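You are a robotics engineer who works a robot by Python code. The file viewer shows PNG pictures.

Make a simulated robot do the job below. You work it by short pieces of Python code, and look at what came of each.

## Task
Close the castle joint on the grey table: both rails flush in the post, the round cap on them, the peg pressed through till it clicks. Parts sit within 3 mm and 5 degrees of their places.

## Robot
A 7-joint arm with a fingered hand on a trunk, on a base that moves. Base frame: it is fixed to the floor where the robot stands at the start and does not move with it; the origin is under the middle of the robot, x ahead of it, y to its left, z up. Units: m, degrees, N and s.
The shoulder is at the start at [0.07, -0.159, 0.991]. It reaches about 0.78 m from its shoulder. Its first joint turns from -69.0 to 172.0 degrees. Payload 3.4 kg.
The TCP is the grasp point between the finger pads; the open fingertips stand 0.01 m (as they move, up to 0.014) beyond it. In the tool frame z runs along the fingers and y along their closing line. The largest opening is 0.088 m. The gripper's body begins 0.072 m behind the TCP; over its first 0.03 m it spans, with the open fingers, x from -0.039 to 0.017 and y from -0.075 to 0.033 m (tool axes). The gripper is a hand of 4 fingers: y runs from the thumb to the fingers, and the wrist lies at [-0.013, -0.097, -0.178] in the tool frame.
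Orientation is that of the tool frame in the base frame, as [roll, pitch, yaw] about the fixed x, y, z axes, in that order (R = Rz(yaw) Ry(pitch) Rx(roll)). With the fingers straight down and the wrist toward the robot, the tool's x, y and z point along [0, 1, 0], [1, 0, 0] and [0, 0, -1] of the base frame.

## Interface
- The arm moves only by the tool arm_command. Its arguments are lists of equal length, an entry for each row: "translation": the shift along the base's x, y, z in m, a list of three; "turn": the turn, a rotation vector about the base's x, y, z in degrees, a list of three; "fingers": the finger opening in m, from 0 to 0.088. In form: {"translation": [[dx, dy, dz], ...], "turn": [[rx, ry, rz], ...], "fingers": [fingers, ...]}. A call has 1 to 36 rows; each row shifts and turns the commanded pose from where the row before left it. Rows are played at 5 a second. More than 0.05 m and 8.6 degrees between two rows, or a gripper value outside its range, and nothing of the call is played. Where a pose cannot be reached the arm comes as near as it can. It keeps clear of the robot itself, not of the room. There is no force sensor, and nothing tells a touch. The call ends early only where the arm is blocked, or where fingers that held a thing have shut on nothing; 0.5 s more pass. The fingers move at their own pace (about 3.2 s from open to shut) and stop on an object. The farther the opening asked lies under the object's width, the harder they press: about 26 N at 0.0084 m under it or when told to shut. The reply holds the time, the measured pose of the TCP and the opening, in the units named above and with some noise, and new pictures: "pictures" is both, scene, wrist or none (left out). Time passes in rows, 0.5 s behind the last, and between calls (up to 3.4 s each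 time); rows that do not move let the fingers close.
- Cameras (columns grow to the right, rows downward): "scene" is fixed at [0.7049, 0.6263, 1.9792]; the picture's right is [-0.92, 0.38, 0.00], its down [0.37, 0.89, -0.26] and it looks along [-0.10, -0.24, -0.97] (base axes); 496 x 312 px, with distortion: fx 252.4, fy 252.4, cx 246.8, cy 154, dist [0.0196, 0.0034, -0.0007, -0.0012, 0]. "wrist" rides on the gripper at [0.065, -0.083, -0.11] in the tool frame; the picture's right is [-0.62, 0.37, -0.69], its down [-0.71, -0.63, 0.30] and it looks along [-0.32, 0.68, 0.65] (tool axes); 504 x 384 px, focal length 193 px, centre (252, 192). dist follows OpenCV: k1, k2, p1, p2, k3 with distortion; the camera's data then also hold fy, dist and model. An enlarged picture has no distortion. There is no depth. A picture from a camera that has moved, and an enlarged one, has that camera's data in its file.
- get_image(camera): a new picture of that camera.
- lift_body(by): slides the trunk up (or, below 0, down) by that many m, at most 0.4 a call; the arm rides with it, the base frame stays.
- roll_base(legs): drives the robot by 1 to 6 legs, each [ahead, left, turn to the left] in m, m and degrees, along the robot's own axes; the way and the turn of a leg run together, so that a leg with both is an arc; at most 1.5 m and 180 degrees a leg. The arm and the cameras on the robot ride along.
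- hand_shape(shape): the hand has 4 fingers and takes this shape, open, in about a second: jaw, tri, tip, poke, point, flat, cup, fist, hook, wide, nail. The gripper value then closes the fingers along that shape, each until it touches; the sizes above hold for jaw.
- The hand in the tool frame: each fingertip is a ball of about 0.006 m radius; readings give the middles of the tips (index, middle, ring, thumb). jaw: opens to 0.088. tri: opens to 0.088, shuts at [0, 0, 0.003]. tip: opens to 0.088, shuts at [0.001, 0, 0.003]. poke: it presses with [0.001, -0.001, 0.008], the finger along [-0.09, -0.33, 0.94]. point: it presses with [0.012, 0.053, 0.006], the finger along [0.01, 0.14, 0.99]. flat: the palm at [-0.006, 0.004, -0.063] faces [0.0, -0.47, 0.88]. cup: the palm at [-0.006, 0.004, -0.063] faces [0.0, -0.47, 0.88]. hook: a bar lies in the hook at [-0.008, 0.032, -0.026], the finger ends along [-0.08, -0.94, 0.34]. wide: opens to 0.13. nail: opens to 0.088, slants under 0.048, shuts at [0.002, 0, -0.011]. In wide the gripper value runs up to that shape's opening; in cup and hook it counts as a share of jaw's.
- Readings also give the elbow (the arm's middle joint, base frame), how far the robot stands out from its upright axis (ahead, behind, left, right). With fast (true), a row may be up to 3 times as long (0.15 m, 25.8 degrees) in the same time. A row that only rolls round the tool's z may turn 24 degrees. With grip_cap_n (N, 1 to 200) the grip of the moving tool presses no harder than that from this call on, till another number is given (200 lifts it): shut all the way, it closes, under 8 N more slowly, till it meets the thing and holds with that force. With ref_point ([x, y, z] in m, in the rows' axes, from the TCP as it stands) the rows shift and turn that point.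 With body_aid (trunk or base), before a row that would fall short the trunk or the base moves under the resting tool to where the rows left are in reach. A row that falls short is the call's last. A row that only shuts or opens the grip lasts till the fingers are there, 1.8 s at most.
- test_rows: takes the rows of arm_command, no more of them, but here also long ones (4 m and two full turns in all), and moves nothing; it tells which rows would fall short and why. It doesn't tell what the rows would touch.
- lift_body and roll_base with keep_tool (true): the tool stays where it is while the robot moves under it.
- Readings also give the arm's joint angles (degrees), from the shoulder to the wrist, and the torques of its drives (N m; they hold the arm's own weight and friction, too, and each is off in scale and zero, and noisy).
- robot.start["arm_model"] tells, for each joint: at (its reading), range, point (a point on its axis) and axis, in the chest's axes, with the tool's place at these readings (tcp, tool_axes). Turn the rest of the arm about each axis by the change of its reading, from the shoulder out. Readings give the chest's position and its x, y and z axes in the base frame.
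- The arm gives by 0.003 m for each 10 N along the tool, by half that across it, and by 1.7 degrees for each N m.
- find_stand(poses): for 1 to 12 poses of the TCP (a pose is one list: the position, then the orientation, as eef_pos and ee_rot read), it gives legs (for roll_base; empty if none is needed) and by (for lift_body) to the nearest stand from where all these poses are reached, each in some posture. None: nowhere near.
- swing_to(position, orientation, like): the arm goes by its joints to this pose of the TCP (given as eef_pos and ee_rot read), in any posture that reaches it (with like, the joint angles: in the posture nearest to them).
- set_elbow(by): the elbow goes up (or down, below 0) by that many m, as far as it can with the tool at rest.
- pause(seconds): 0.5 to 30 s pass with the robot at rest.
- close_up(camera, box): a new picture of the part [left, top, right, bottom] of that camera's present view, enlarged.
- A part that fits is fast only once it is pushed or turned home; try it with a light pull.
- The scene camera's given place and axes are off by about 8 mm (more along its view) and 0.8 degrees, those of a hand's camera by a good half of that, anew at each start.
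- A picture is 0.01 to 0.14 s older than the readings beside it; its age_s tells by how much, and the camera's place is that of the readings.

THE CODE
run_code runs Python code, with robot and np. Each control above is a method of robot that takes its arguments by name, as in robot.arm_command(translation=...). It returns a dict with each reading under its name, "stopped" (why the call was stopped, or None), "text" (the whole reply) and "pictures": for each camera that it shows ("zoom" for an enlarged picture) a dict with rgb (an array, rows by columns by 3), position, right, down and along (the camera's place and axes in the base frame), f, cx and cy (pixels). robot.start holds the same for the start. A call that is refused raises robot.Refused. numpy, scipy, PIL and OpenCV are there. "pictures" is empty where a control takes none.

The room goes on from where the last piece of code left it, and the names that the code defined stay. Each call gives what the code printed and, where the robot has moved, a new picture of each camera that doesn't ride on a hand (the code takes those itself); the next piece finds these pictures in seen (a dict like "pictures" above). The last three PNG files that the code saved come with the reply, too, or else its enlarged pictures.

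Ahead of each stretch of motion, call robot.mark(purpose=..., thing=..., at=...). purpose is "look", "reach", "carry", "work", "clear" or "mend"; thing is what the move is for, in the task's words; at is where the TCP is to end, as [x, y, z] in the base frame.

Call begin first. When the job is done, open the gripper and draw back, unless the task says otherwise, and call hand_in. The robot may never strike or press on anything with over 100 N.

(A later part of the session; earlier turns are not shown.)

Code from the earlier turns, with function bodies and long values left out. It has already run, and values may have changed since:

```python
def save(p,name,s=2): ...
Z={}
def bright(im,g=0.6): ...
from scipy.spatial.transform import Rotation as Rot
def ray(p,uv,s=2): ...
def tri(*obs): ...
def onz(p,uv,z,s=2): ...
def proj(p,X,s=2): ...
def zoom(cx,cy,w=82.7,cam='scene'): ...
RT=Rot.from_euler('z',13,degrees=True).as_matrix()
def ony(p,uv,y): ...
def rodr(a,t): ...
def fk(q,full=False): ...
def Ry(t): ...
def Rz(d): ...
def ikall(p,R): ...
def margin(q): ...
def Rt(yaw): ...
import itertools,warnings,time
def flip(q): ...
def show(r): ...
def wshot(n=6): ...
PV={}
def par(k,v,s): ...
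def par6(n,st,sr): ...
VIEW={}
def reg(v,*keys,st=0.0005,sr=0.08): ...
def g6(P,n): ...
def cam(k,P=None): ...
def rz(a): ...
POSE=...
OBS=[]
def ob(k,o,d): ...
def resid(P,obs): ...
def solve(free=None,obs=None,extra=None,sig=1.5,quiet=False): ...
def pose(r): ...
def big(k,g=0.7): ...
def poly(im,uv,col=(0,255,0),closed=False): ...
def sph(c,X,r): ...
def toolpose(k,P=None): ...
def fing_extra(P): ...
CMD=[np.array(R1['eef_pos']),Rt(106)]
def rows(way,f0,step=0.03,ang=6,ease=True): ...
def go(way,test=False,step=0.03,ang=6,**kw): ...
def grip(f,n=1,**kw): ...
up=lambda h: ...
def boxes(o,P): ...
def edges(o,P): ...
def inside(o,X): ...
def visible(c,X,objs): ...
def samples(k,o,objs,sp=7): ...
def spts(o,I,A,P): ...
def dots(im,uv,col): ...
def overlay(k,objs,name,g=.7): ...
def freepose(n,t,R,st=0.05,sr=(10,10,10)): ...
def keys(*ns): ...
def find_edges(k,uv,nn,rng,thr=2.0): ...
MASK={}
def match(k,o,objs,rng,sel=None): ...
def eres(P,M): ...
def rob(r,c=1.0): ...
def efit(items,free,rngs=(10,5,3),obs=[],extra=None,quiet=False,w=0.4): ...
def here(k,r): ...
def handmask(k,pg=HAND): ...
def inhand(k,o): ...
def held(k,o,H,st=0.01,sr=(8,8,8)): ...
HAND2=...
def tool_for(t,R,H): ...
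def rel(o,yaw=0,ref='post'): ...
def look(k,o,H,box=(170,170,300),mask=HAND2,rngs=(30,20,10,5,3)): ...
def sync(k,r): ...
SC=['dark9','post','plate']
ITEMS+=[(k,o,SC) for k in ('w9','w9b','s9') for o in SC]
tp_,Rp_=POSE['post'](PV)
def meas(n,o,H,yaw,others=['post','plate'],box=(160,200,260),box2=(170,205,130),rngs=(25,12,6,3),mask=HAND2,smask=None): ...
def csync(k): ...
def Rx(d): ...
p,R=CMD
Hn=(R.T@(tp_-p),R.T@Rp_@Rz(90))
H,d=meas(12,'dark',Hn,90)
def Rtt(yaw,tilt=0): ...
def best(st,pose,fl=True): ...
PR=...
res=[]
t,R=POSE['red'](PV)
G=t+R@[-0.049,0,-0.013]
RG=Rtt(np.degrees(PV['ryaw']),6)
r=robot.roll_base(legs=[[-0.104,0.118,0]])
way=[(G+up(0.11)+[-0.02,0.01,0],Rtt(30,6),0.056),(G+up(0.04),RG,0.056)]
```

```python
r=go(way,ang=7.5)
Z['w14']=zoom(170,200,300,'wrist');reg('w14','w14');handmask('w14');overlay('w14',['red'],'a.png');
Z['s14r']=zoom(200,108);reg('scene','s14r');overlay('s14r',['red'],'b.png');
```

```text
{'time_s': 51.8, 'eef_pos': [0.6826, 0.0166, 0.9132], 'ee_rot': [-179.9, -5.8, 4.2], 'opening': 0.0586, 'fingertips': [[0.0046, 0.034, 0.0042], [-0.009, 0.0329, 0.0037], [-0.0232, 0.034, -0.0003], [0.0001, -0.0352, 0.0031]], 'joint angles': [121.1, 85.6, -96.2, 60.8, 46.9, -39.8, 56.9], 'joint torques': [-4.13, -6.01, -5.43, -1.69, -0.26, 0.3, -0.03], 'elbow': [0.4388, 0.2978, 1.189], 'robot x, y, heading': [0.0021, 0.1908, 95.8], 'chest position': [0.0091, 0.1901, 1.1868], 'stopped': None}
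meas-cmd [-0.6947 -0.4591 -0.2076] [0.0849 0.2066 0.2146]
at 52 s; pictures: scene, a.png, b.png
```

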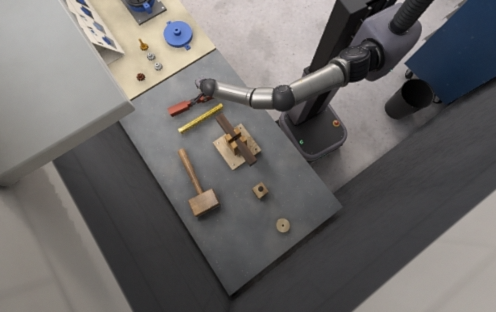

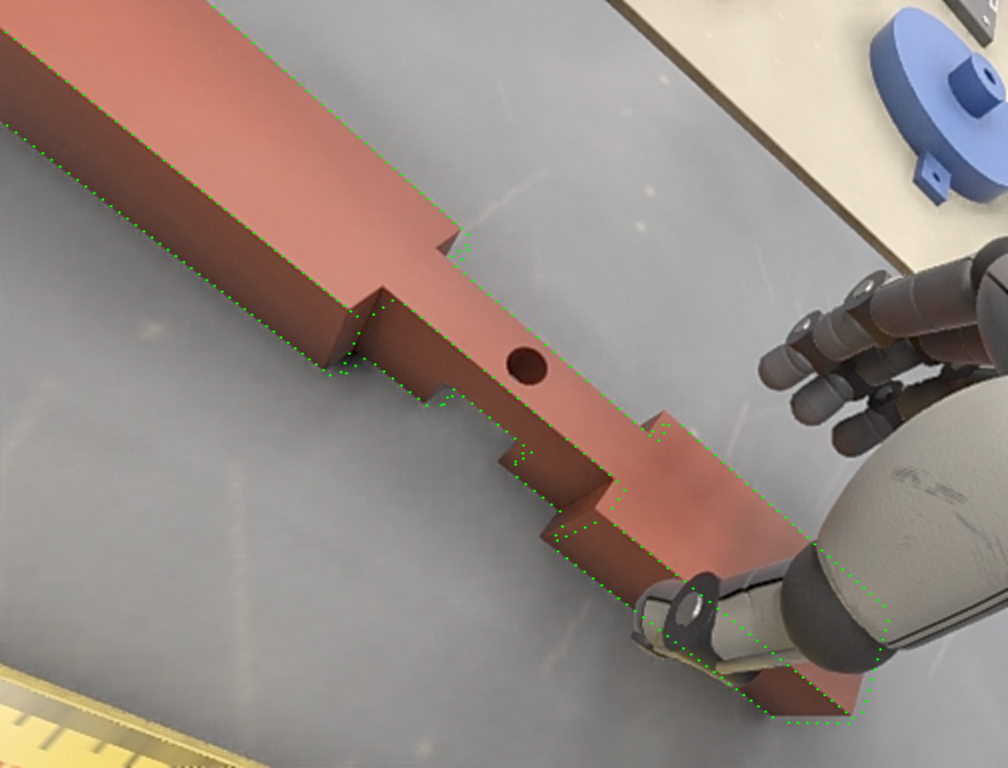

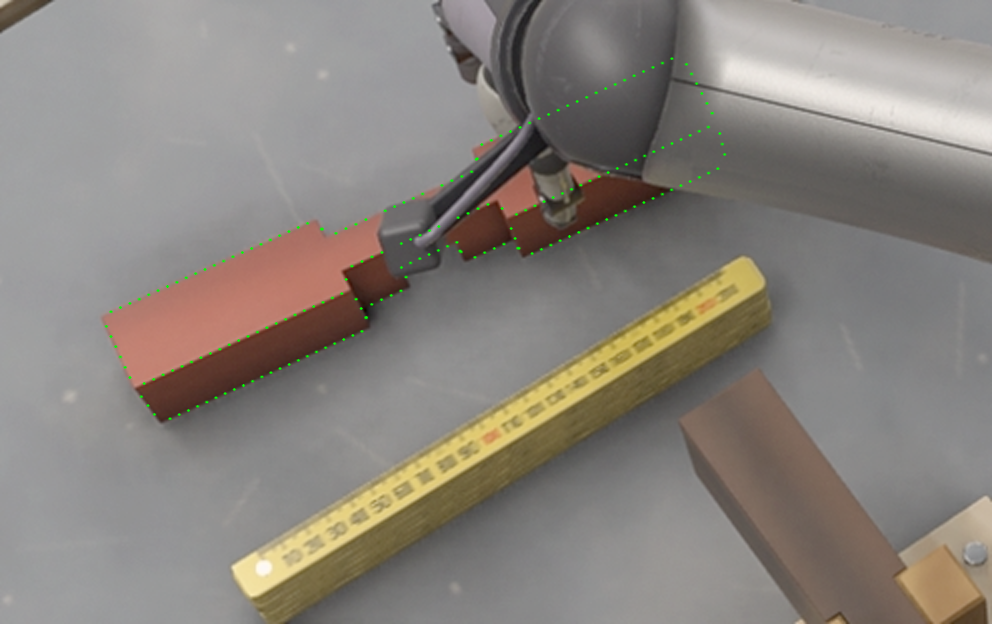

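```python
ob('w14','red',{'n,rm,0':(383,287),'-n,rm,0':(613,479),'n,-W,0':(460,229),'-n,-W,0':(664,411),'-n,W,-rH':(540,537),'n,W,-rH':(324,369),'0,0,0':(527,366)})
handmask('w13')
def freeset(items,obs):
    used=set(VIEW[i[0]] for i in items)|set(i[1] for i in items)|set(VIEW[o[0]] for o in obs)|set(o[1] for o in obs)|{'mount'}
    return [k for k in PV if '.' not in k or k.split('.')[0] in used]
solve(['rx','ry']+keys('w14'),OBS[-1:],quiet=True)
S=['darkF','post','plate']
efit([('w13',o,S) for o in S],keys('w13'),quiet=True);efit([('w14','red',['red'])],['rx','ry','ryaw']+keys('w14'),quiet=True)
solve(freeset([],OBS),OBS,extra=fing_extra,quiet=True)
ITEMS+=[('w14','red',['red'])]+[(k,o,S) for k in ('w13','s13') for o in S]
t0=time.time();efit(ITEMS,freeset(ITEMS,OBS),rngs=(14,8,4,2.5),obs=OBS,extra=fing_extra);print(time.time()-t0)
rel('darkF',90);overlay('w14',['red'],'a.png');overlay('w13',S,'b.png');overlay('w9',SC,'c.png');
```

```text
[('w13', 'darkF', 337, 0.28), ('w13', 'post', 260, 0.54), ('w13', 'plate', 237, 0.25)]
[('w14', 'red', 405, 0.25)]
scene.t0 -3.72±0.82; scene.r0 -0.48±0.03; scene.t1 -2.59±0.75; scene.r1 -0.22±0.03; scene.t2 6.99±1.09; scene.r2 0.29±0.05; mount.t0 0.97±0.50; mount.r0 -0.02±0.05; mount.t1 1.07±0.42; mount.r1 0.25±0.05; mount.t2 2.28±0.71; mount.r2 0.42±0.05; w0.t0 0.34±0.35; w0.r0 0.01±0.04; w0.t1 -0.30±0.33; w0.r1 0.00±0.04; w0.t2 -0.03±0.37; w0.r2 0.01±0.04; w1.t0 -0.24±0.26; w1.r0 0.07±0.04; w1.t1 0.15±0.27; w1.r1 0.06±0.04; w1.t2 0.33±0.25; w1.r2 -0.10±0.04; zt 850.18±0.84; px 628.40±0.40; py 302.93±0.37; pa 32.91±0.03; pb 79.78±0.07; tp 16.92±0.15; zp 988.84±0.84; s1 11.25±0.03; s2 8.23±0.03; d1 49.60±0.37; d2 35.47±0.24; dx 839.88±0.64; dy 704.33±0.56; L 124.65±0.11; W 16.86±0.03; dH 49.02±0.08; n 33.44±0.05; dm 10.89±0.03; dk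 8.87±0.04; dd 17.96±0.11; rx 734.44±0.45; ry 19.47±0.45; rH 34.95±0.14; rm 7.88±0.06; rk 11.88±0.20; rd 17.08±0.37; hx 612.49±0.48; hy 529.88±0.42; ha 24.78±0.05; hH 49.17±0.26; c 1.20±1.00; cz 1.00±0.20; pyaw 12.80±0.05; dyaw 110.83±0.06; ryaw 4.06±0.06; hyaw 12.79±0.11; w2.t0 -0.01±0.33; w2.r0 -0.03±0.07; w2.t1 0.76±0.33; w2.r1 0.04±0.07; w2.t2 0.05±0.34; w2.r2 -0.01±0.06; d2x 786.77±0.58; d2y 706.60±0.51; d2yaw 113.78±0.09; w3.t0 -0.84±0.32; w3.r0 -0.02±0.07; w3.t1 -0.32±0.33; w3.r1 -0.02±0.07; w3.t2 0.37±0.34; w3.r2 0.06±0.06; w9.t0 0.73±0.24; w9.r0 -0.02±0.05; w9.t1 -0.52±0.27; w9.r1 -0.04±0.04; w9.t2 -0.03±0.26; w9.r2 0.04±0.05; dark9.t0 0.54±0.38; dark9.r0 0.54±0.07; dark9.t1 -2.44±0.39; dark9.r1 7.06±0.08; dark9.t2 -7.21±0.83; dark9.r2 -0.34±0.07; w13.t0 0.19±0.31; w13.r0 0.01±0.06; w13.t1 -0.10±0.35; w13.r1 -0.09±0.05; w13.t2 -0.77±0.32; w13.r2 -0.01±0.05; darkF.t0 -0.96±0.40; darkF.r0 -0.18±0.13; darkF.t1 -1.24±0.39; darkF.r1 -0.05±0.09; darkF.t2 -1.45±0.82; darkF.r2 0.02±0.06; w14.t0 0.01±0.42; w14.r0 -0.02±0.07; w14.t1 0.34±0.43; w14.r1 0.05±0.07; w14.t2 0.13±0.40; w14.r2 0.02±0.05
[('w3', 'dark2', 378, 0.29), ('w2dark', 'dark2', 237, 0.47), ('w1dark', 'dark', 457, 0.34), ('dark', 'dark', 241, 0.45), ('wdark', 'dark', 343, 0.43), ('red', 'red', 309, 0.16), ('wred', 'red', 274, 0.19), ('post', 'post', 224, 0.28), ('post', 'plate', 296, 0.22), ('wpost', 'post', 364, 0.45), ('wpost', 'plate', 319, 0.37), ('w1post', 'post', 410, 0.35), ('w1post', 'plate', 339, 0.43), ('w9', 'dark9', 425, 0.21), ('w9', 'post', 172, 0.29), ('w9', 'plate', 124, 0.29), ('w9b', 'dark9', 236, 0.32), ('w9b', 'post', 403, 0.45), ('w9b', 'plate', 93, 0.39), ('s9', 'dark9', 250, 0.58), ('s9', 'post', 132, 0.24), ('s9', 'plate', 248, 0.22), ('w14', 'red', 408, 0.19), ('w13', 'darkF', 337,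 0.18), ('w13', 'post', 254, 0.47), ('w13', 'plate', 236, 0.24), ('s13', 'darkF', 261, 0.22), ('s13', 'post', 163, 0.41), ('s13', 'plate', 243, 0.21)]
20.144755363464355
darkF rel post [-0.3987  0.3456 -0.0951] [ 0.0505 -0.1838 -0.0353]
at 52 s; pictures: a.png, b.png, c.png
```

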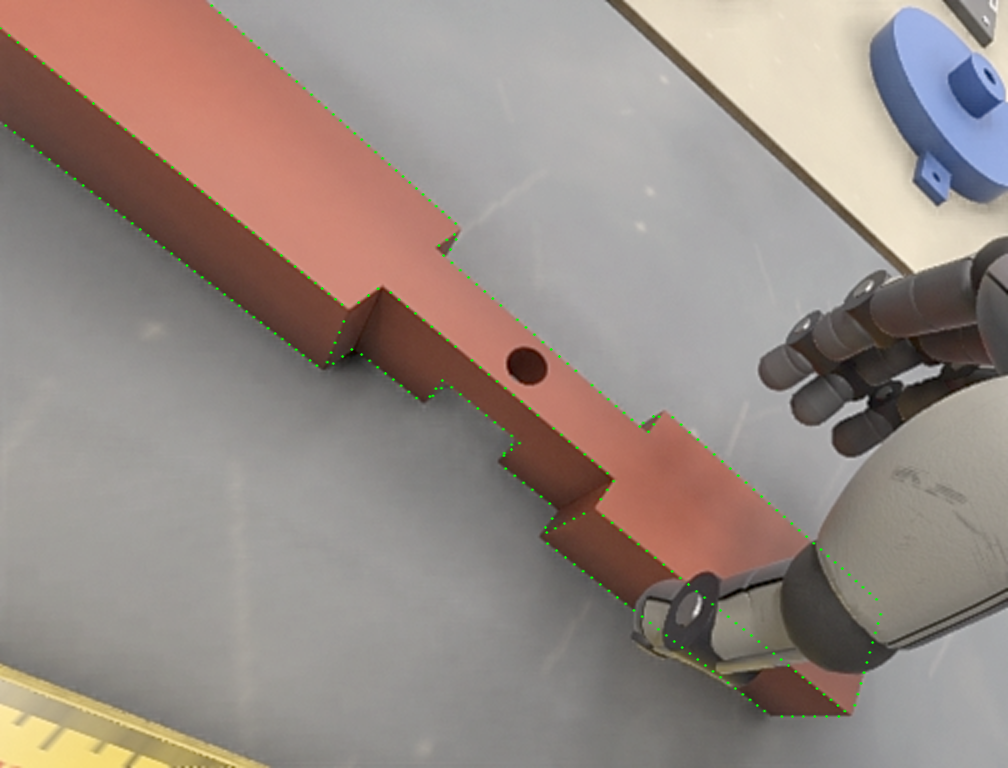

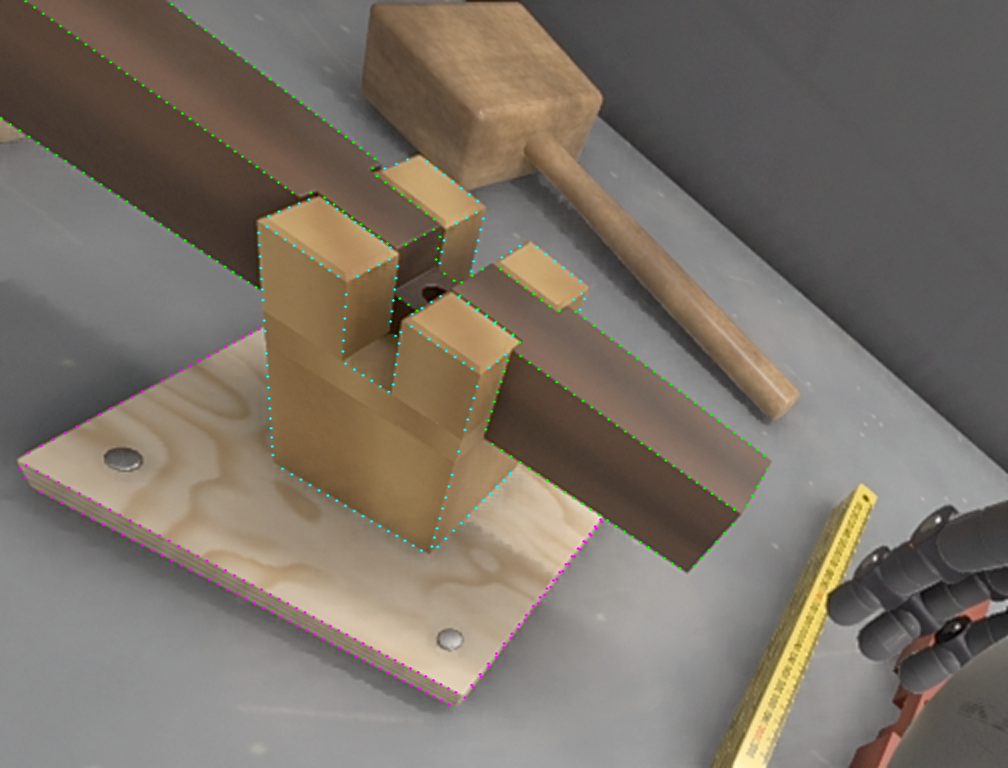

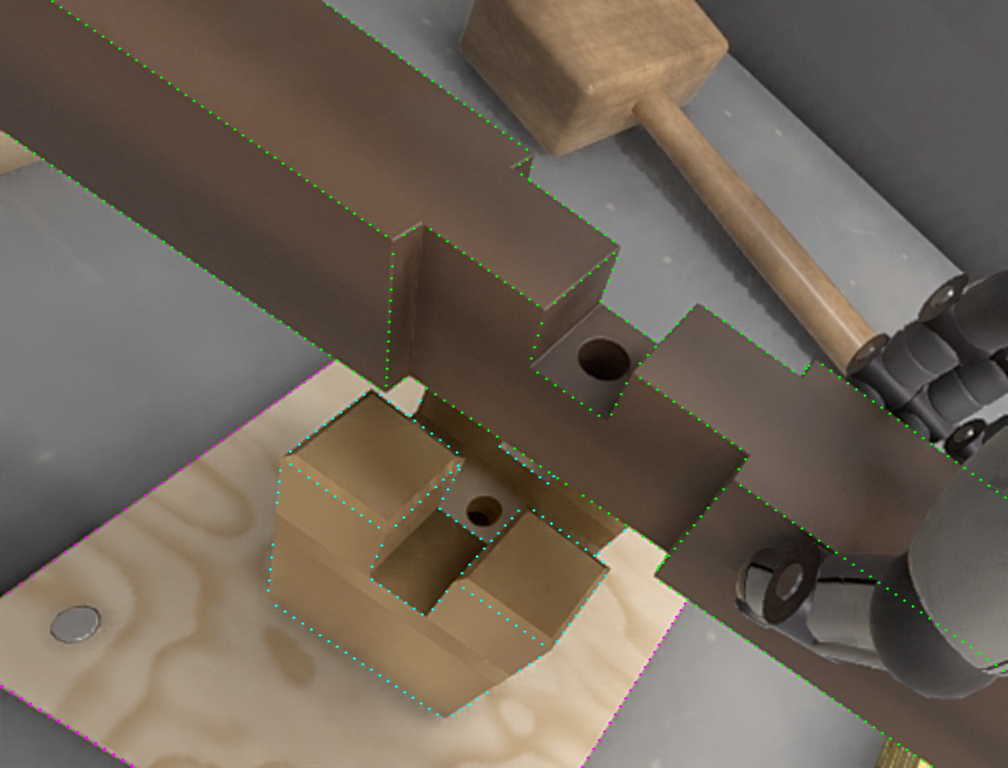

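```python
tp_,Rp_=POSE['post'](PV)
t,R=POSE['red'](PV);G=t+R@[-0.049,0,-0.013];RG=Rtt(np.degrees(PV['ryaw']),6)
csync('w14')
r=go([(G+up(0.024),RG,0.054),(G,RG,0.048)],step=0.012)
r=grip(0.0,2)
Z['w15']=zoom(170,170,300,'wrist');reg('w15','w15');H=inhand('w15','red');H=look('w15','red15',H);overlay('w15',['red15'],'a.png')
assert 0.018<r['opening']<0.034 and abs(H[0][0]-0.048)<0.005
robot.mark(purpose='carry',thing='red rail',at=(tp_+Rp_@[-0.049,0,-0.013]).tolist())
r=go([(G+up(0.05),RG,0.0,0.012),(G+[-0.015,0.03,0.165],Rtt(6,7),0.0)],step=0.02)
H=look('w16','red16',H,rngs=(40,30,20,10,5,3));overlay('w16',['red16'],'b.png');
```

```text
{'time_s': 53.5, 'eef_pos': [0.685, 0.0147, 0.8713], 'ee_rot': [-180.0, -6.2, 3.6], 'opening': 0.0491, 'fingertips': [[0.0048, 0.0303, 0.004], [-0.0091, 0.03, 0.0038], [-0.0225, 0.0316, -0.0002], [0.0002, -0.0296, 0.0024]], 'joint angles': [123.3, 90.7, -90.8, 54.6, 35.6, -36.1, 66.9], 'joint torques': [-3.86, -7.48, -4.89, -1.59, -0.17, 0.34, -0.12], 'elbow': [0.4355, 0.2783, 1.1718], 'robot x, y, heading': [0.0021, 0.1908, 95.8], 'chest position': [0.0091, 0.19, 1.1868], 'stopped': None}
meas-cmd [-0.562  -1.3011 -0.8368] [ 0.0134 -0.1996 -0.4609]
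{'time_s': 55.9, 'eef_pos': [0.6851, 0.0146, 0.8711], 'ee_rot': [-180.0, -6.2, 3.6], 'opening': 0.0215, 'fingertips': [[0.006, 0.0173, 0.0031], [-0.0093, 0.0178, 0.0027], [-0.0233, 0.0168, -0.0003], [0.0019, -0.0236, 0.0029]], 'joint angles': [123.3, 90.8, -90.8, 54.6, 35.6, -36.2, 66.9], 'joint torques': [-5.11, -6.99, -5.66, -2.25, -0.16, 0.29, -0.1], 'elbow': [0.4355, 0.2783, 1.1718], 'robot x, y, heading': [0.0021, 0.1908, 95.8], 'chest position': [0.0092, 0.1899, 1.1868], 'stopped': None}
red in hand [49.2782 -1.1387 -8.2206] [-0.0123  6.2518  0.4888]
[('w15', 'red15', 409, 0.11)]
red15 in hand [50.8611  0.655  -7.2684] [ 0.0039  6.204  -2.9436]
{'time_s': 59.1, 'eef_pos': [0.6694, 0.0453, 1.0371], 'ee_rot': [179.7, -7.0, 5.6], 'opening': 0.0214, 'fingertips': [[0.006, 0.0173, 0.0031], [-0.0093, 0.0178, 0.0027], [-0.0231, 0.0179, -0.0005], [-0.0002, -0.0221, 0.003]], 'joint angles': [119.3, 71.7, -111.9, 75.4, 62.5, -51.9, 40.7], 'joint torques': [-3.14, -6.9, -7.43, -1.11, -0.13, 0.57, 0.01], 'elbow': [0.4242, 0.3567, 1.2246], 'robot x, y, heading': [0.0021, 0.1908, 95.8], 'chest position': [0.0094, 0.1902, 1.1863], 'stopped': None}
meas-cmd [-1.162  -0.7011 -0.0368] [-0.2962 -0.0301 -0.4366]
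[('w16', 'red16', 275, 0.69)]
red16 in hand [48.0796 -4.0417 -7.4541] [-1.81    5.0926  1.9106]
at 59 s; pictures: scene, a.png, b.png
```

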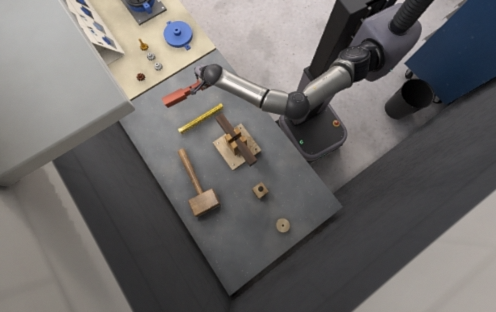

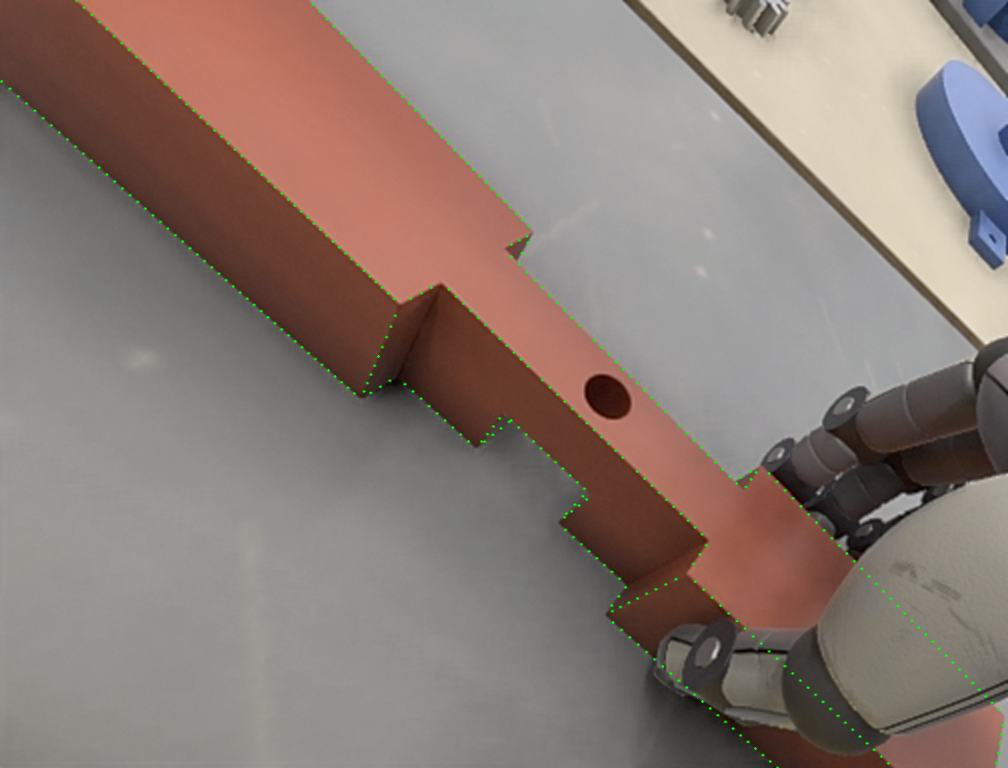

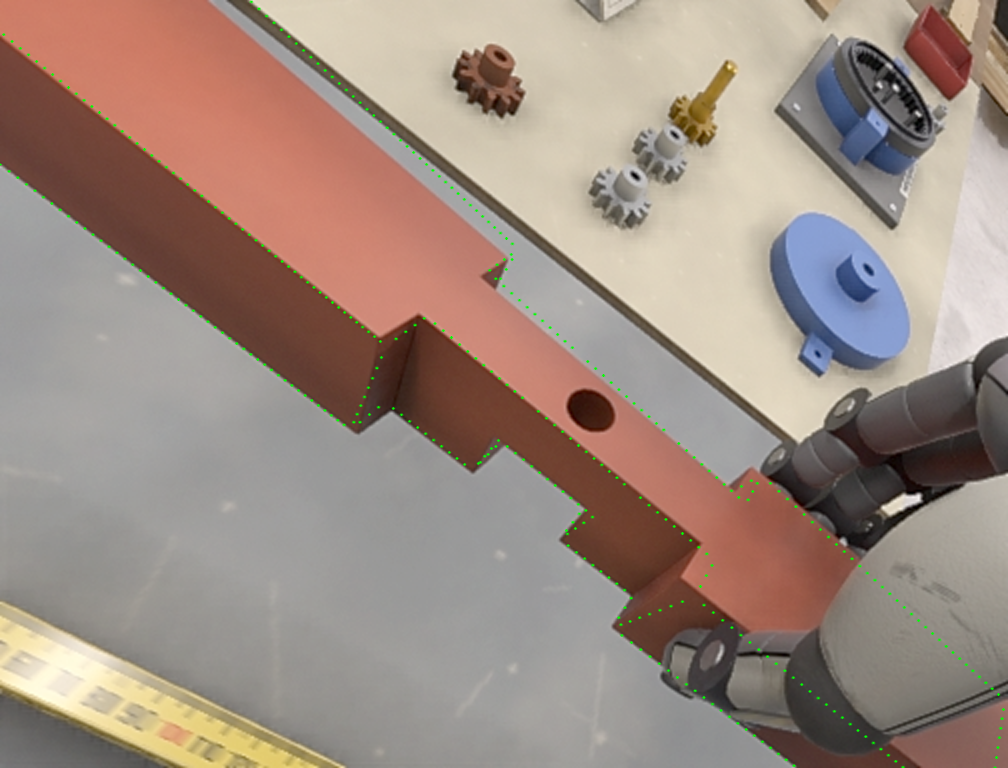

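```python
def ptfit(k,o,d,extra_keys=[]):
    ob(k,o,d);O=[OBS.pop()];solve(keys(o)+extra_keys,O,quiet=True);print(np.linalg.norm(resid(PV,O)[0],axis=1).round(1))
ptfit('w16','red16',{'n,rm,0':(420,314),'-n,rm,0':(700,543),'n,-W,0':(507,259),'-n,-W,0':(750,467),'-n,W,-rH':(612,627),'n,W,-rH':(357,434),'0,0,0':(591,410),'rk,rm,-rH':(472,472)})
efit([('w16','red16',['red16'])],keys('red16'),rngs=(5,3),quiet=True);H=inhand('w16','red16');overlay('w16',['red16'],'b.png')
t,R=POSE['red16'](PV);print('bottom ends',t+R@[PV['L'],0,-PV['rH']],t+R@[-PV['L'],0,-PV['rH']],t)
sync('w16',r)
a1=tool_for(np.array([0.70,0.10,tp_[2]+PV['rH']+0.028]),Rz(9),H);a2=tool_for(tp_+Rp_@[0.003,-0.02,PV['rH']+0.026],Rp_,H);a3=tool_for(tp_+up(PV['rH']+0.012),Rp_,H)
way=[(*a1,0),(*a2,0),(*a3,0,0.012)]
go(way+[(*tool_for(tp_,Rp_,H),0)],test=True)
```

```text
[1.  1.1 1.7 1.3 2.4 0.6 0.9 1.5]
[('w16', 'red16', 406, 0.08)]
red16 in hand [50.7745 -0.6787 -2.1691] [ 0.4994 11.5158 -1.1144]
bottom ends [0.8403 0.0592 0.9995] [0.5925 0.0398 1.0189] [0.7191 0.0496 1.0441]
14 every row is in reach
fingertips at the last pose, as now bent (base frame): [[0.592, 0.275, 0.975], [0.578, 0.271, 0.973], [0.564, 0.268, 0.973], [0.576, 0.312, 0.974]]
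at 59 s; pictures: scene, b.png
```

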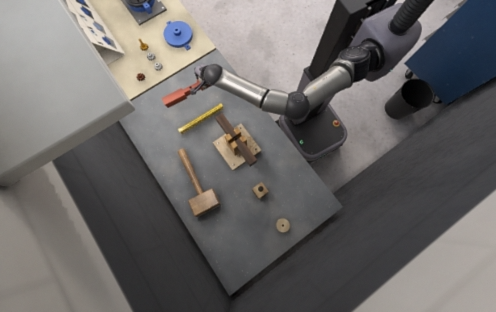

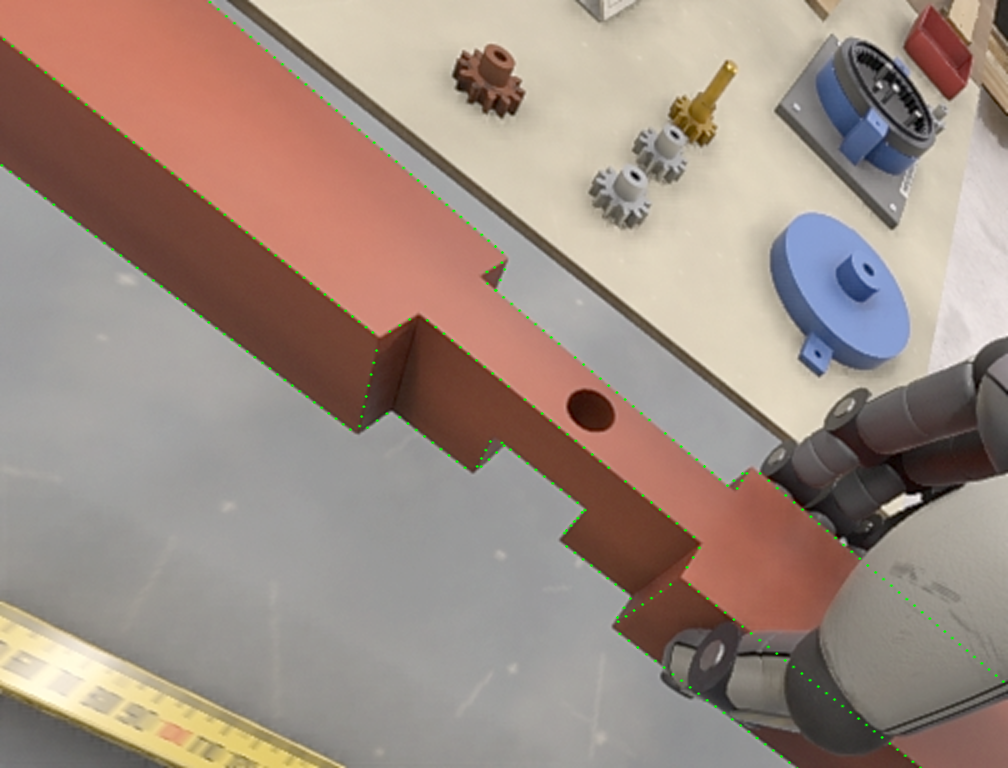

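```python
r=go(way,step=0.025)
OT=['post','plate','darkF']
Z['w17']=zoom(160,200,260,'wrist');reg('w17','w17');held('w17','red17',H);handmask('w17',HAND2)
S=['red17']+OT
efit([('w17',x,S) for x in S],keys('w17','red17'),rngs=(20,12,6,3),quiet=True);H=inhand('w17','red17');rel('red17')
Z['s17']=zoom(237,143);reg('scene','s17');overlay('w17',S,'a.png');overlay('s17',S,'b.png');
```

```text
{'time_s': 63.0, 'eef_pos': [0.5818, 0.2905, 1.0247], 'ee_rot': [179.5, -11.4, 14.3], 'opening': 0.0214, 'fingertips': [[0.006, 0.0173, 0.0031], [-0.0093, 0.0178, 0.0027], [-0.0231, 0.0179, -0.0005], [0.0015, -0.0223, 0.0029]], 'joint angles': [104.3, 22.7, -88.8, 112.4, 59.5, -44.1, 52.0], 'joint torques': [6.12, -1.08, -7.19, -0.98, -0.05, 0.69, -0.02], 'elbow': [0.2658, 0.5301, 1.2486], 'robot x, y, heading': [0.0021, 0.1908, 95.8], 'chest position': [0.0077, 0.192, 1.1875], 'stopped': None}
meas-cmd [1.0876 0.1748 1.1519] [0.0873 0.1354 0.3389]
[('w17', 'red17', 410, 0.13), ('w17', 'post', 150, 0.44), ('w17', 'plate', 120, 0.34), ('w17', 'darkF', 264, 0.64)]
red17 in hand [50.9425 -0.0667 -2.182 ] [ 0.8396 11.4379 -1.5486]
red17 rel post [ 2.5647  0.1112 47.702 ] [ 0.5488  0.0067 -0.1472]
at 63 s; pictures: scene, a.png, b.png
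```

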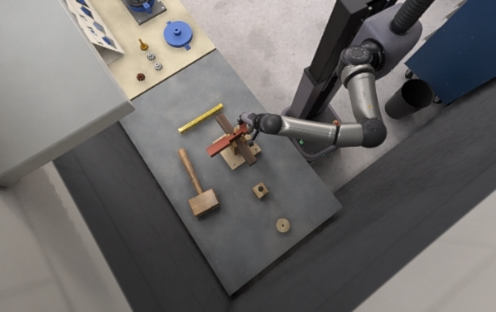

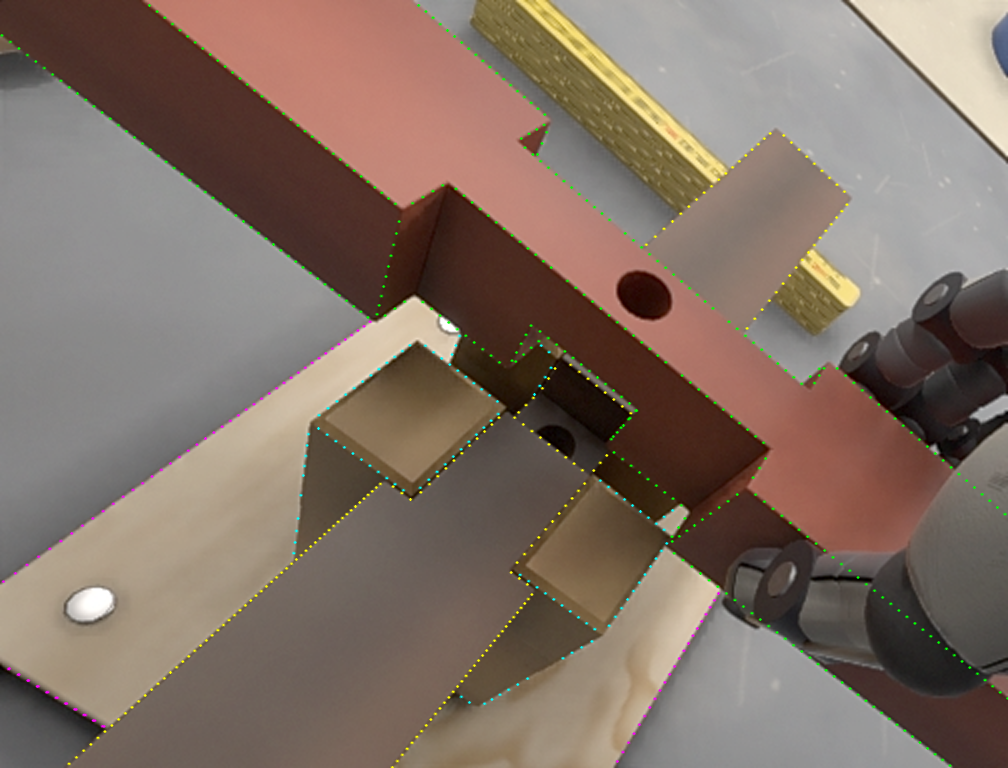

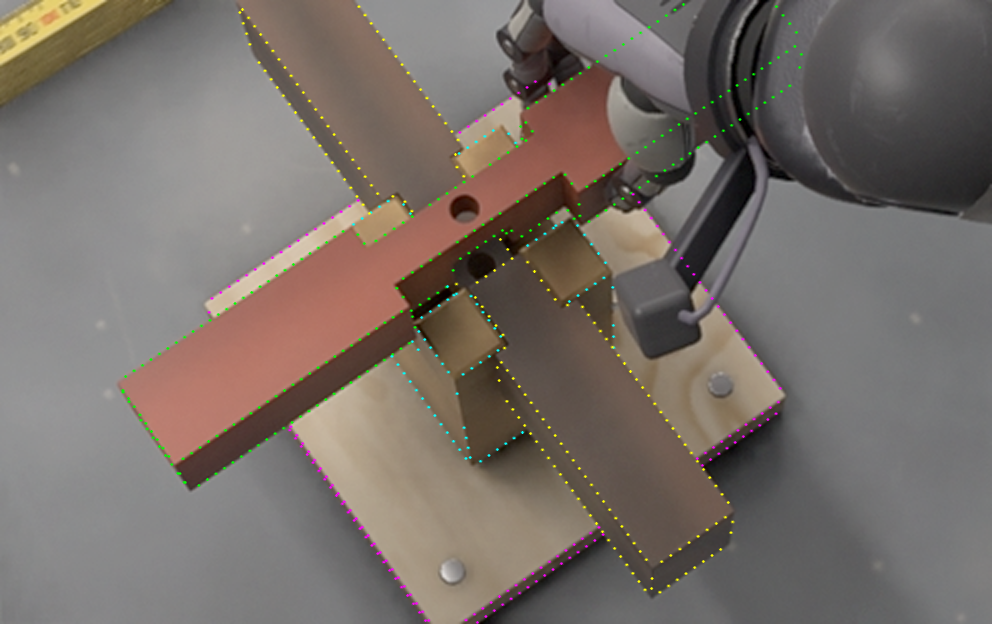

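```python
MASK['s17']=[[(490,0),(992,0),(992,240),(790,200),(710,360),(630,370),(600,200),(600,90),(495,110)]]
ITEMS+=[('w17',o,S) for o in S]+[('s17','red17',S)]
efit(ITEMS,freeset(ITEMS,OBS),rngs=(4,2.5),obs=OBS,extra=fing_extra,quiet=True)
print({k:round(PV[k]*1000,2) for k in ['px','py','zp','zt']+keys('mount','w17')})
H=inhand('w17','red17');rel('red17');rel('darkF',90)
tp_,Rp_=POSE['post'](PV);csync('w17')
r=go([(*tool_for(tp_+up(PV['rH']+0.002),Rp_,H),0)],step=0.004)
H,d=meas(18,'red',H,0,OT,rngs=(12,6,3),smask=MASK['s17'])
```

```text
[('w3', 'dark2', 378, 0.3), ('w2dark', 'dark2', 235, 0.47), ('w1dark', 'dark', 457, 0.34), ('dark', 'dark', 240, 0.46), ('wdark', 'dark', 343, 0.44), ('red', 'red', 309, 0.17), ('wred', 'red', 274, 0.2), ('post', 'post', 224, 0.28), ('post', 'plate', 300, 0.24), ('wpost', 'post', 364, 0.47), ('wpost', 'plate', 319, 0.36), ('w1post', 'post', 409, 0.35), ('w1post', 'plate', 339, 0.41), ('w9', 'dark9', 425, 0.21), ('w9', 'post', 170, 0.3), ('w9', 'plate', 123, 0.3), ('w9b', 'dark9', 235, 0.31), ('w9b', 'post', 403, 0.44), ('w9b', 'plate', 92, 0.4), ('s9', 'dark9', 247, 0.59), ('s9', 'post', 132, 0.22), ('s9', 'plate', 251, 0.24), ('w14', 'red', 412, 0.21), ('w13', 'darkF', 334, 0.15), ('w13', 'post', 254, 0.45), ('w13', 'plate', 232, 0.21), ('s13', 'darkF', 262, 0.25), ('s13', 'post', 163, 0.41), ('s13', 'plate', 246, 0.23), ('w17', 'red17', 411, 0.12), ('w17', 'post', 168, 0.43), ('w17', 'plate', 120, 0.24), ('w17', 'darkF', 264, 0.47), ('s17', 'red17', 241, 0.14)]
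{'px': 628.65, 'py': 302.7, 'zp': 988.74, 'zt': 850.07, 'mount.t0': 1.18, 'mount.t1': 1.21, 'mount.t2': 2.6, 'mount.r0': -0.09, 'mount.r1': 4.2, 'mount.r2': 7.54, 'w17.t0': 0.16, 'w17.t1': 0.46, 'w17.t2': 0.22, 'w17.r0': 0.83, 'w17.r1': -0.42, 'w17.r2': 0.2}
red17 in hand [50.6385  0.1383 -2.1021] [ 0.845  11.3981 -1.5287]
red17 rel post [ 2.5969  0.1481 47.7904] [ 0.5427 -0.0024 -0.1217]
darkF rel post [-0.3335  0.2974 -0.0505] [ 0.0088 -0.1307 -0.058 ]
{'time_s': 64.6, 'eef_pos': [0.5789, 0.2903, 1.0132], 'ee_rot': [179.0, -11.9, 14.3], 'opening': 0.0214, 'fingertips': [[0.006, 0.0173, 0.0031], [-0.0093, 0.0178, 0.0027], [-0.0231, 0.0179, -0.0005], [0.0015, -0.0223, 0.0029]], 'joint angles': [103.5, 22.4, -86.8, 113.4, 60.5, -42.0, 52.4], 'joint torques': [5.25, -0.91, -7.1, -1.22, -0.15, 0.61, 0.02], 'elbow': [0.2647, 0.529, 1.2434], 'robot x, y, heading': [0.0021, 0.1908, 95.8], 'chest position': [0.0077, 0.192, 1.1875], 'stopped': None}
meas-cmd [-2.0561 -0.2269 -0.4157] [ 0.1381 -0.4964 -0.1287]
[('w18', 'red18', 407, 0.15), ('w18', 'post', 165, 0.43), ('w18', 'plate', 105, 0.23), ('w18', 'darkF', 286, 0.45)]
[('w18', 'red18', 407, 0.34), ('w18', 'post', 160, 0.42), ('w18', 'plate', 105, 0.16), ('w18', 'darkF', 286, 0.48), ('w18b', 'red18', 461, 0.47), ('w18b', 'post', 293, 0.65), ('w18b', 'plate', 29, 0.08), ('w18b', 'darkF', 256, 1.2), ('s18', 'red18', 240, 0.41)]
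red18 in hand [50.6034  0.2238 -2.0205] [ 1.0658 11.4302 -1.5602]
red18 rel post [-0.5628 -0.2121 37.7394] [ 0.1896 -0.4119 -0.107 ]
at 65 s; pictures: scene, a.png, b.png, c.png
```

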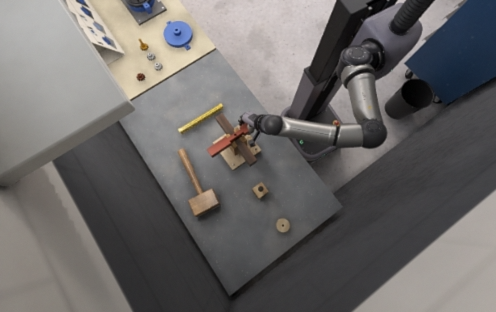

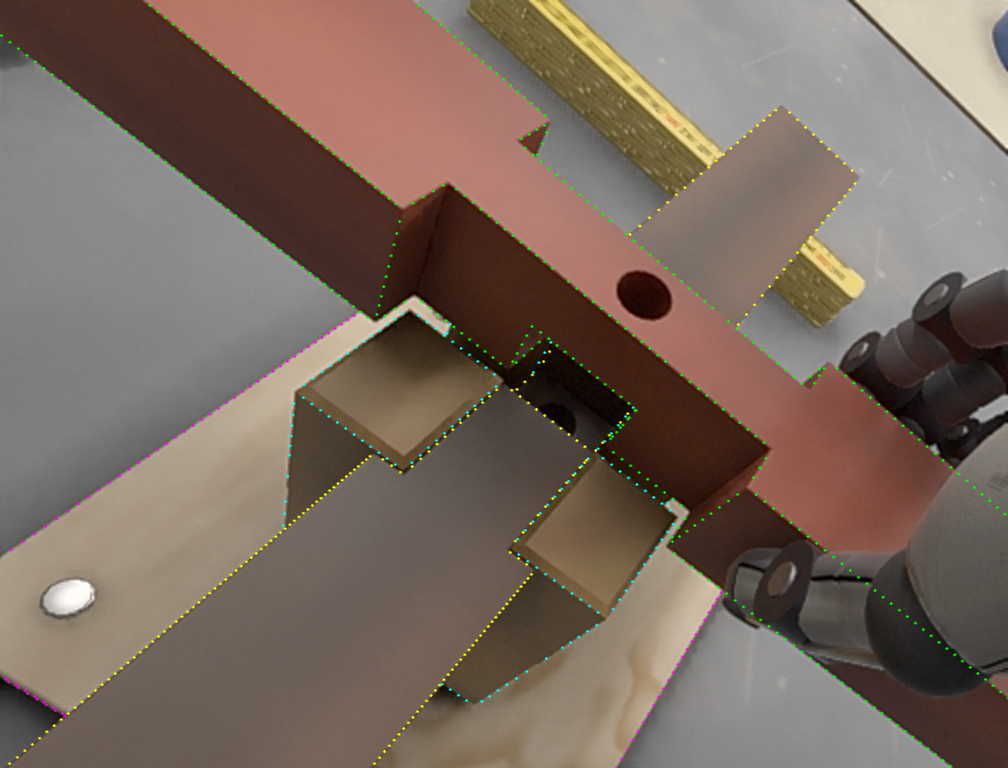

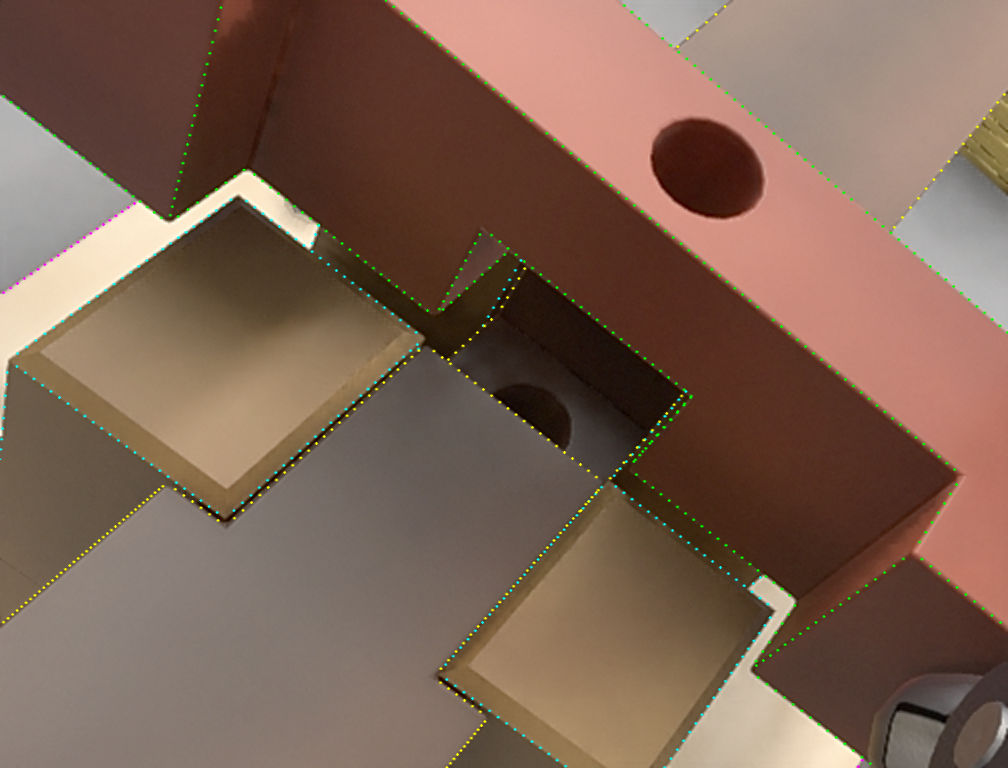

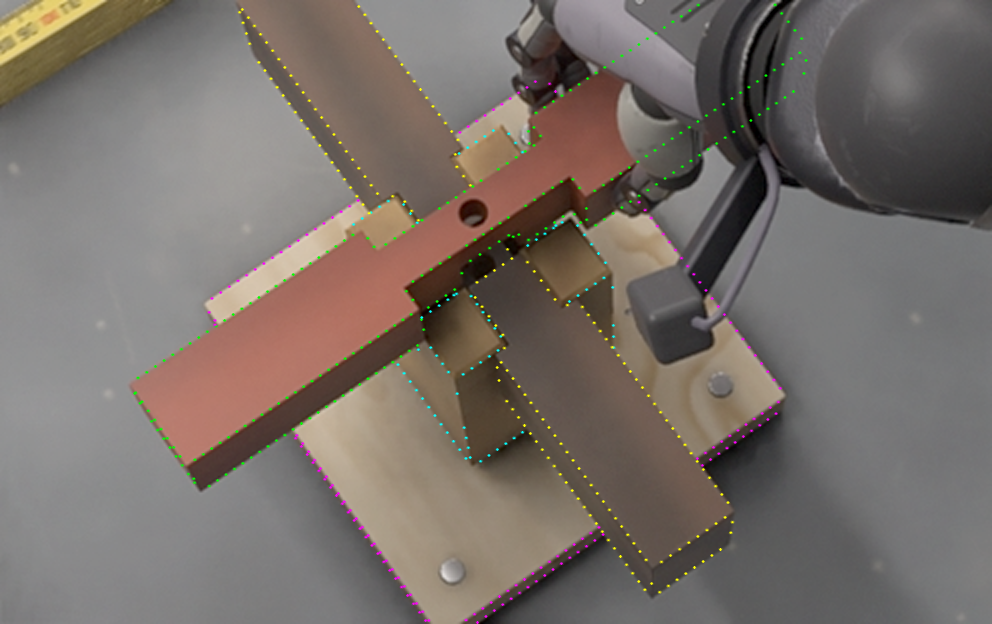

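```python
csync('w18')
r=go([(*tool_for(tp_+Rp_@[-0.0001,0,PV['rH']+0.001],Rp_,H),0,0.002),(*tool_for(tp_+Rp_@[-0.0001,0,0.022],Rp_,H),0)],step=0.004)
H,d=meas(19,'red',H,0,OT,rngs=(12,6,3),smask=MASK['s17'])
if abs(d[0][2]-0.022)<0.002 and abs(d[1]).max()<1.5:
    csync('w19')
    r=go([(*tool_for(tp_+Rp_@[0,0,-0.0005],Rp_,H),0)],step=0.005)
    H,d=meas(20,'red',H,0,OT,rngs=(12,6,3),smask=MASK['s17'])
```

```text
{'time_s': 66.4, 'eef_pos': [0.5791, 0.2897, 0.9969], 'ee_rot': [178.5, -11.1, 14.4], 'opening': 0.0214, 'fingertips': [[0.006, 0.0173, 0.0031], [-0.0093, 0.0178, 0.0027], [-0.0231, 0.0179, -0.0005], [0.0015, -0.0223, 0.0029]], 'joint angles': [102.2, 23.2, -83.9, 112.8, 61.0, -40.5, 53.5], 'joint torques': [5.17, -0.33, -6.97, -0.62, -0.19, 0.61, 0.01], 'elbow': [0.268, 0.531, 1.2341], 'robot x, y, heading': [0.0021, 0.1908, 95.8], 'chest position': [0.0078, 0.1922, 1.1875], 'stopped': None}
meas-cmd [-1.7744 -0.8419 -1.8451] [-0.3268  0.2394 -0.1366]
[('w19', 'red19', 352, 0.1), ('w19', 'post', 211, 0.84), ('w19', 'plate', 87, 0.26), ('w19', 'darkF', 325, 0.34)]
[('w19', 'red19', 350, 0.33), ('w19', 'post', 208, 0.72), ('w19', 'plate', 85, 0.24), ('w19', 'darkF', 324, 0.37), ('w19b', 'red19', 328, 0.58), ('w19b', 'post', 376, 0.79), ('w19b', 'plate', 21, 0.17), ('w19b', 'darkF', 255, 0.83), ('s19', 'red19', 233, 0.45)]
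red19 in hand [50.5754  0.0795 -2.9734] [ 1.0808 10.3624 -1.3796]
red19 rel post [-0.6825 -0.1545 21.2133] [-0.1446 -0.815   0.1155]
{'time_s': 68.2, 'eef_pos': [0.5797, 0.2899, 0.9769], 'ee_rot': [178.7, -10.5, 14.5], 'opening': 0.0214, 'fingertips': [[0.006, 0.0173, 0.0031], [-0.0093, 0.0178, 0.0027], [-0.0231, 0.0179, -0.0005], [0.0015, -0.0223, 0.0029]], 'joint angles': [100.9, 24.3, -80.6, 111.8, 61.7, -38.8, 54.5], 'joint torques': [5.32, -0.4, -6.93, -0.73, -0.08, 0.64, 0.02], 'elbow': [0.2725, 0.5297, 1.2315], 'robot x, y, heading': [0.0021, 0.1908, 95.8], 'chest position': [0.0077, 0.192, 1.1875], 'stopped': None}
meas-cmd [-1.2552 -0.6639  0.6667] [-0.0393 -0.1674  0.1952]
[('w20', 'red20', 291, 0.1), ('w20', 'post', 271, 0.55), ('w20', 'plate', 70, 0.55), ('w20', 'darkF', 389, 0.51)]
[('w20', 'red20', 292, 0.28), ('w20', 'post', 269, 0.54), ('w20', 'plate', 70, 0.62), ('w20', 'darkF', 388, 0.45), ('w20b', 'red20', 210, 0.32), ('w20b', 'post', 369, 0.53), ('w20b', 'plate', 5, 1.05), ('w20b', 'darkF', 256, 0.72), ('s20', 'red20', 188, 0.31)]
red20 in hand [50.5786  0.0982 -2.7568] [ 0.9592 10.6736 -1.4042]
red20 rel post [-0.1341 -0.1499  0.0959] [-0.1449  0.0916  0.0936]
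at 68 s; pictures: scene, a.png, b.png, c.png
```

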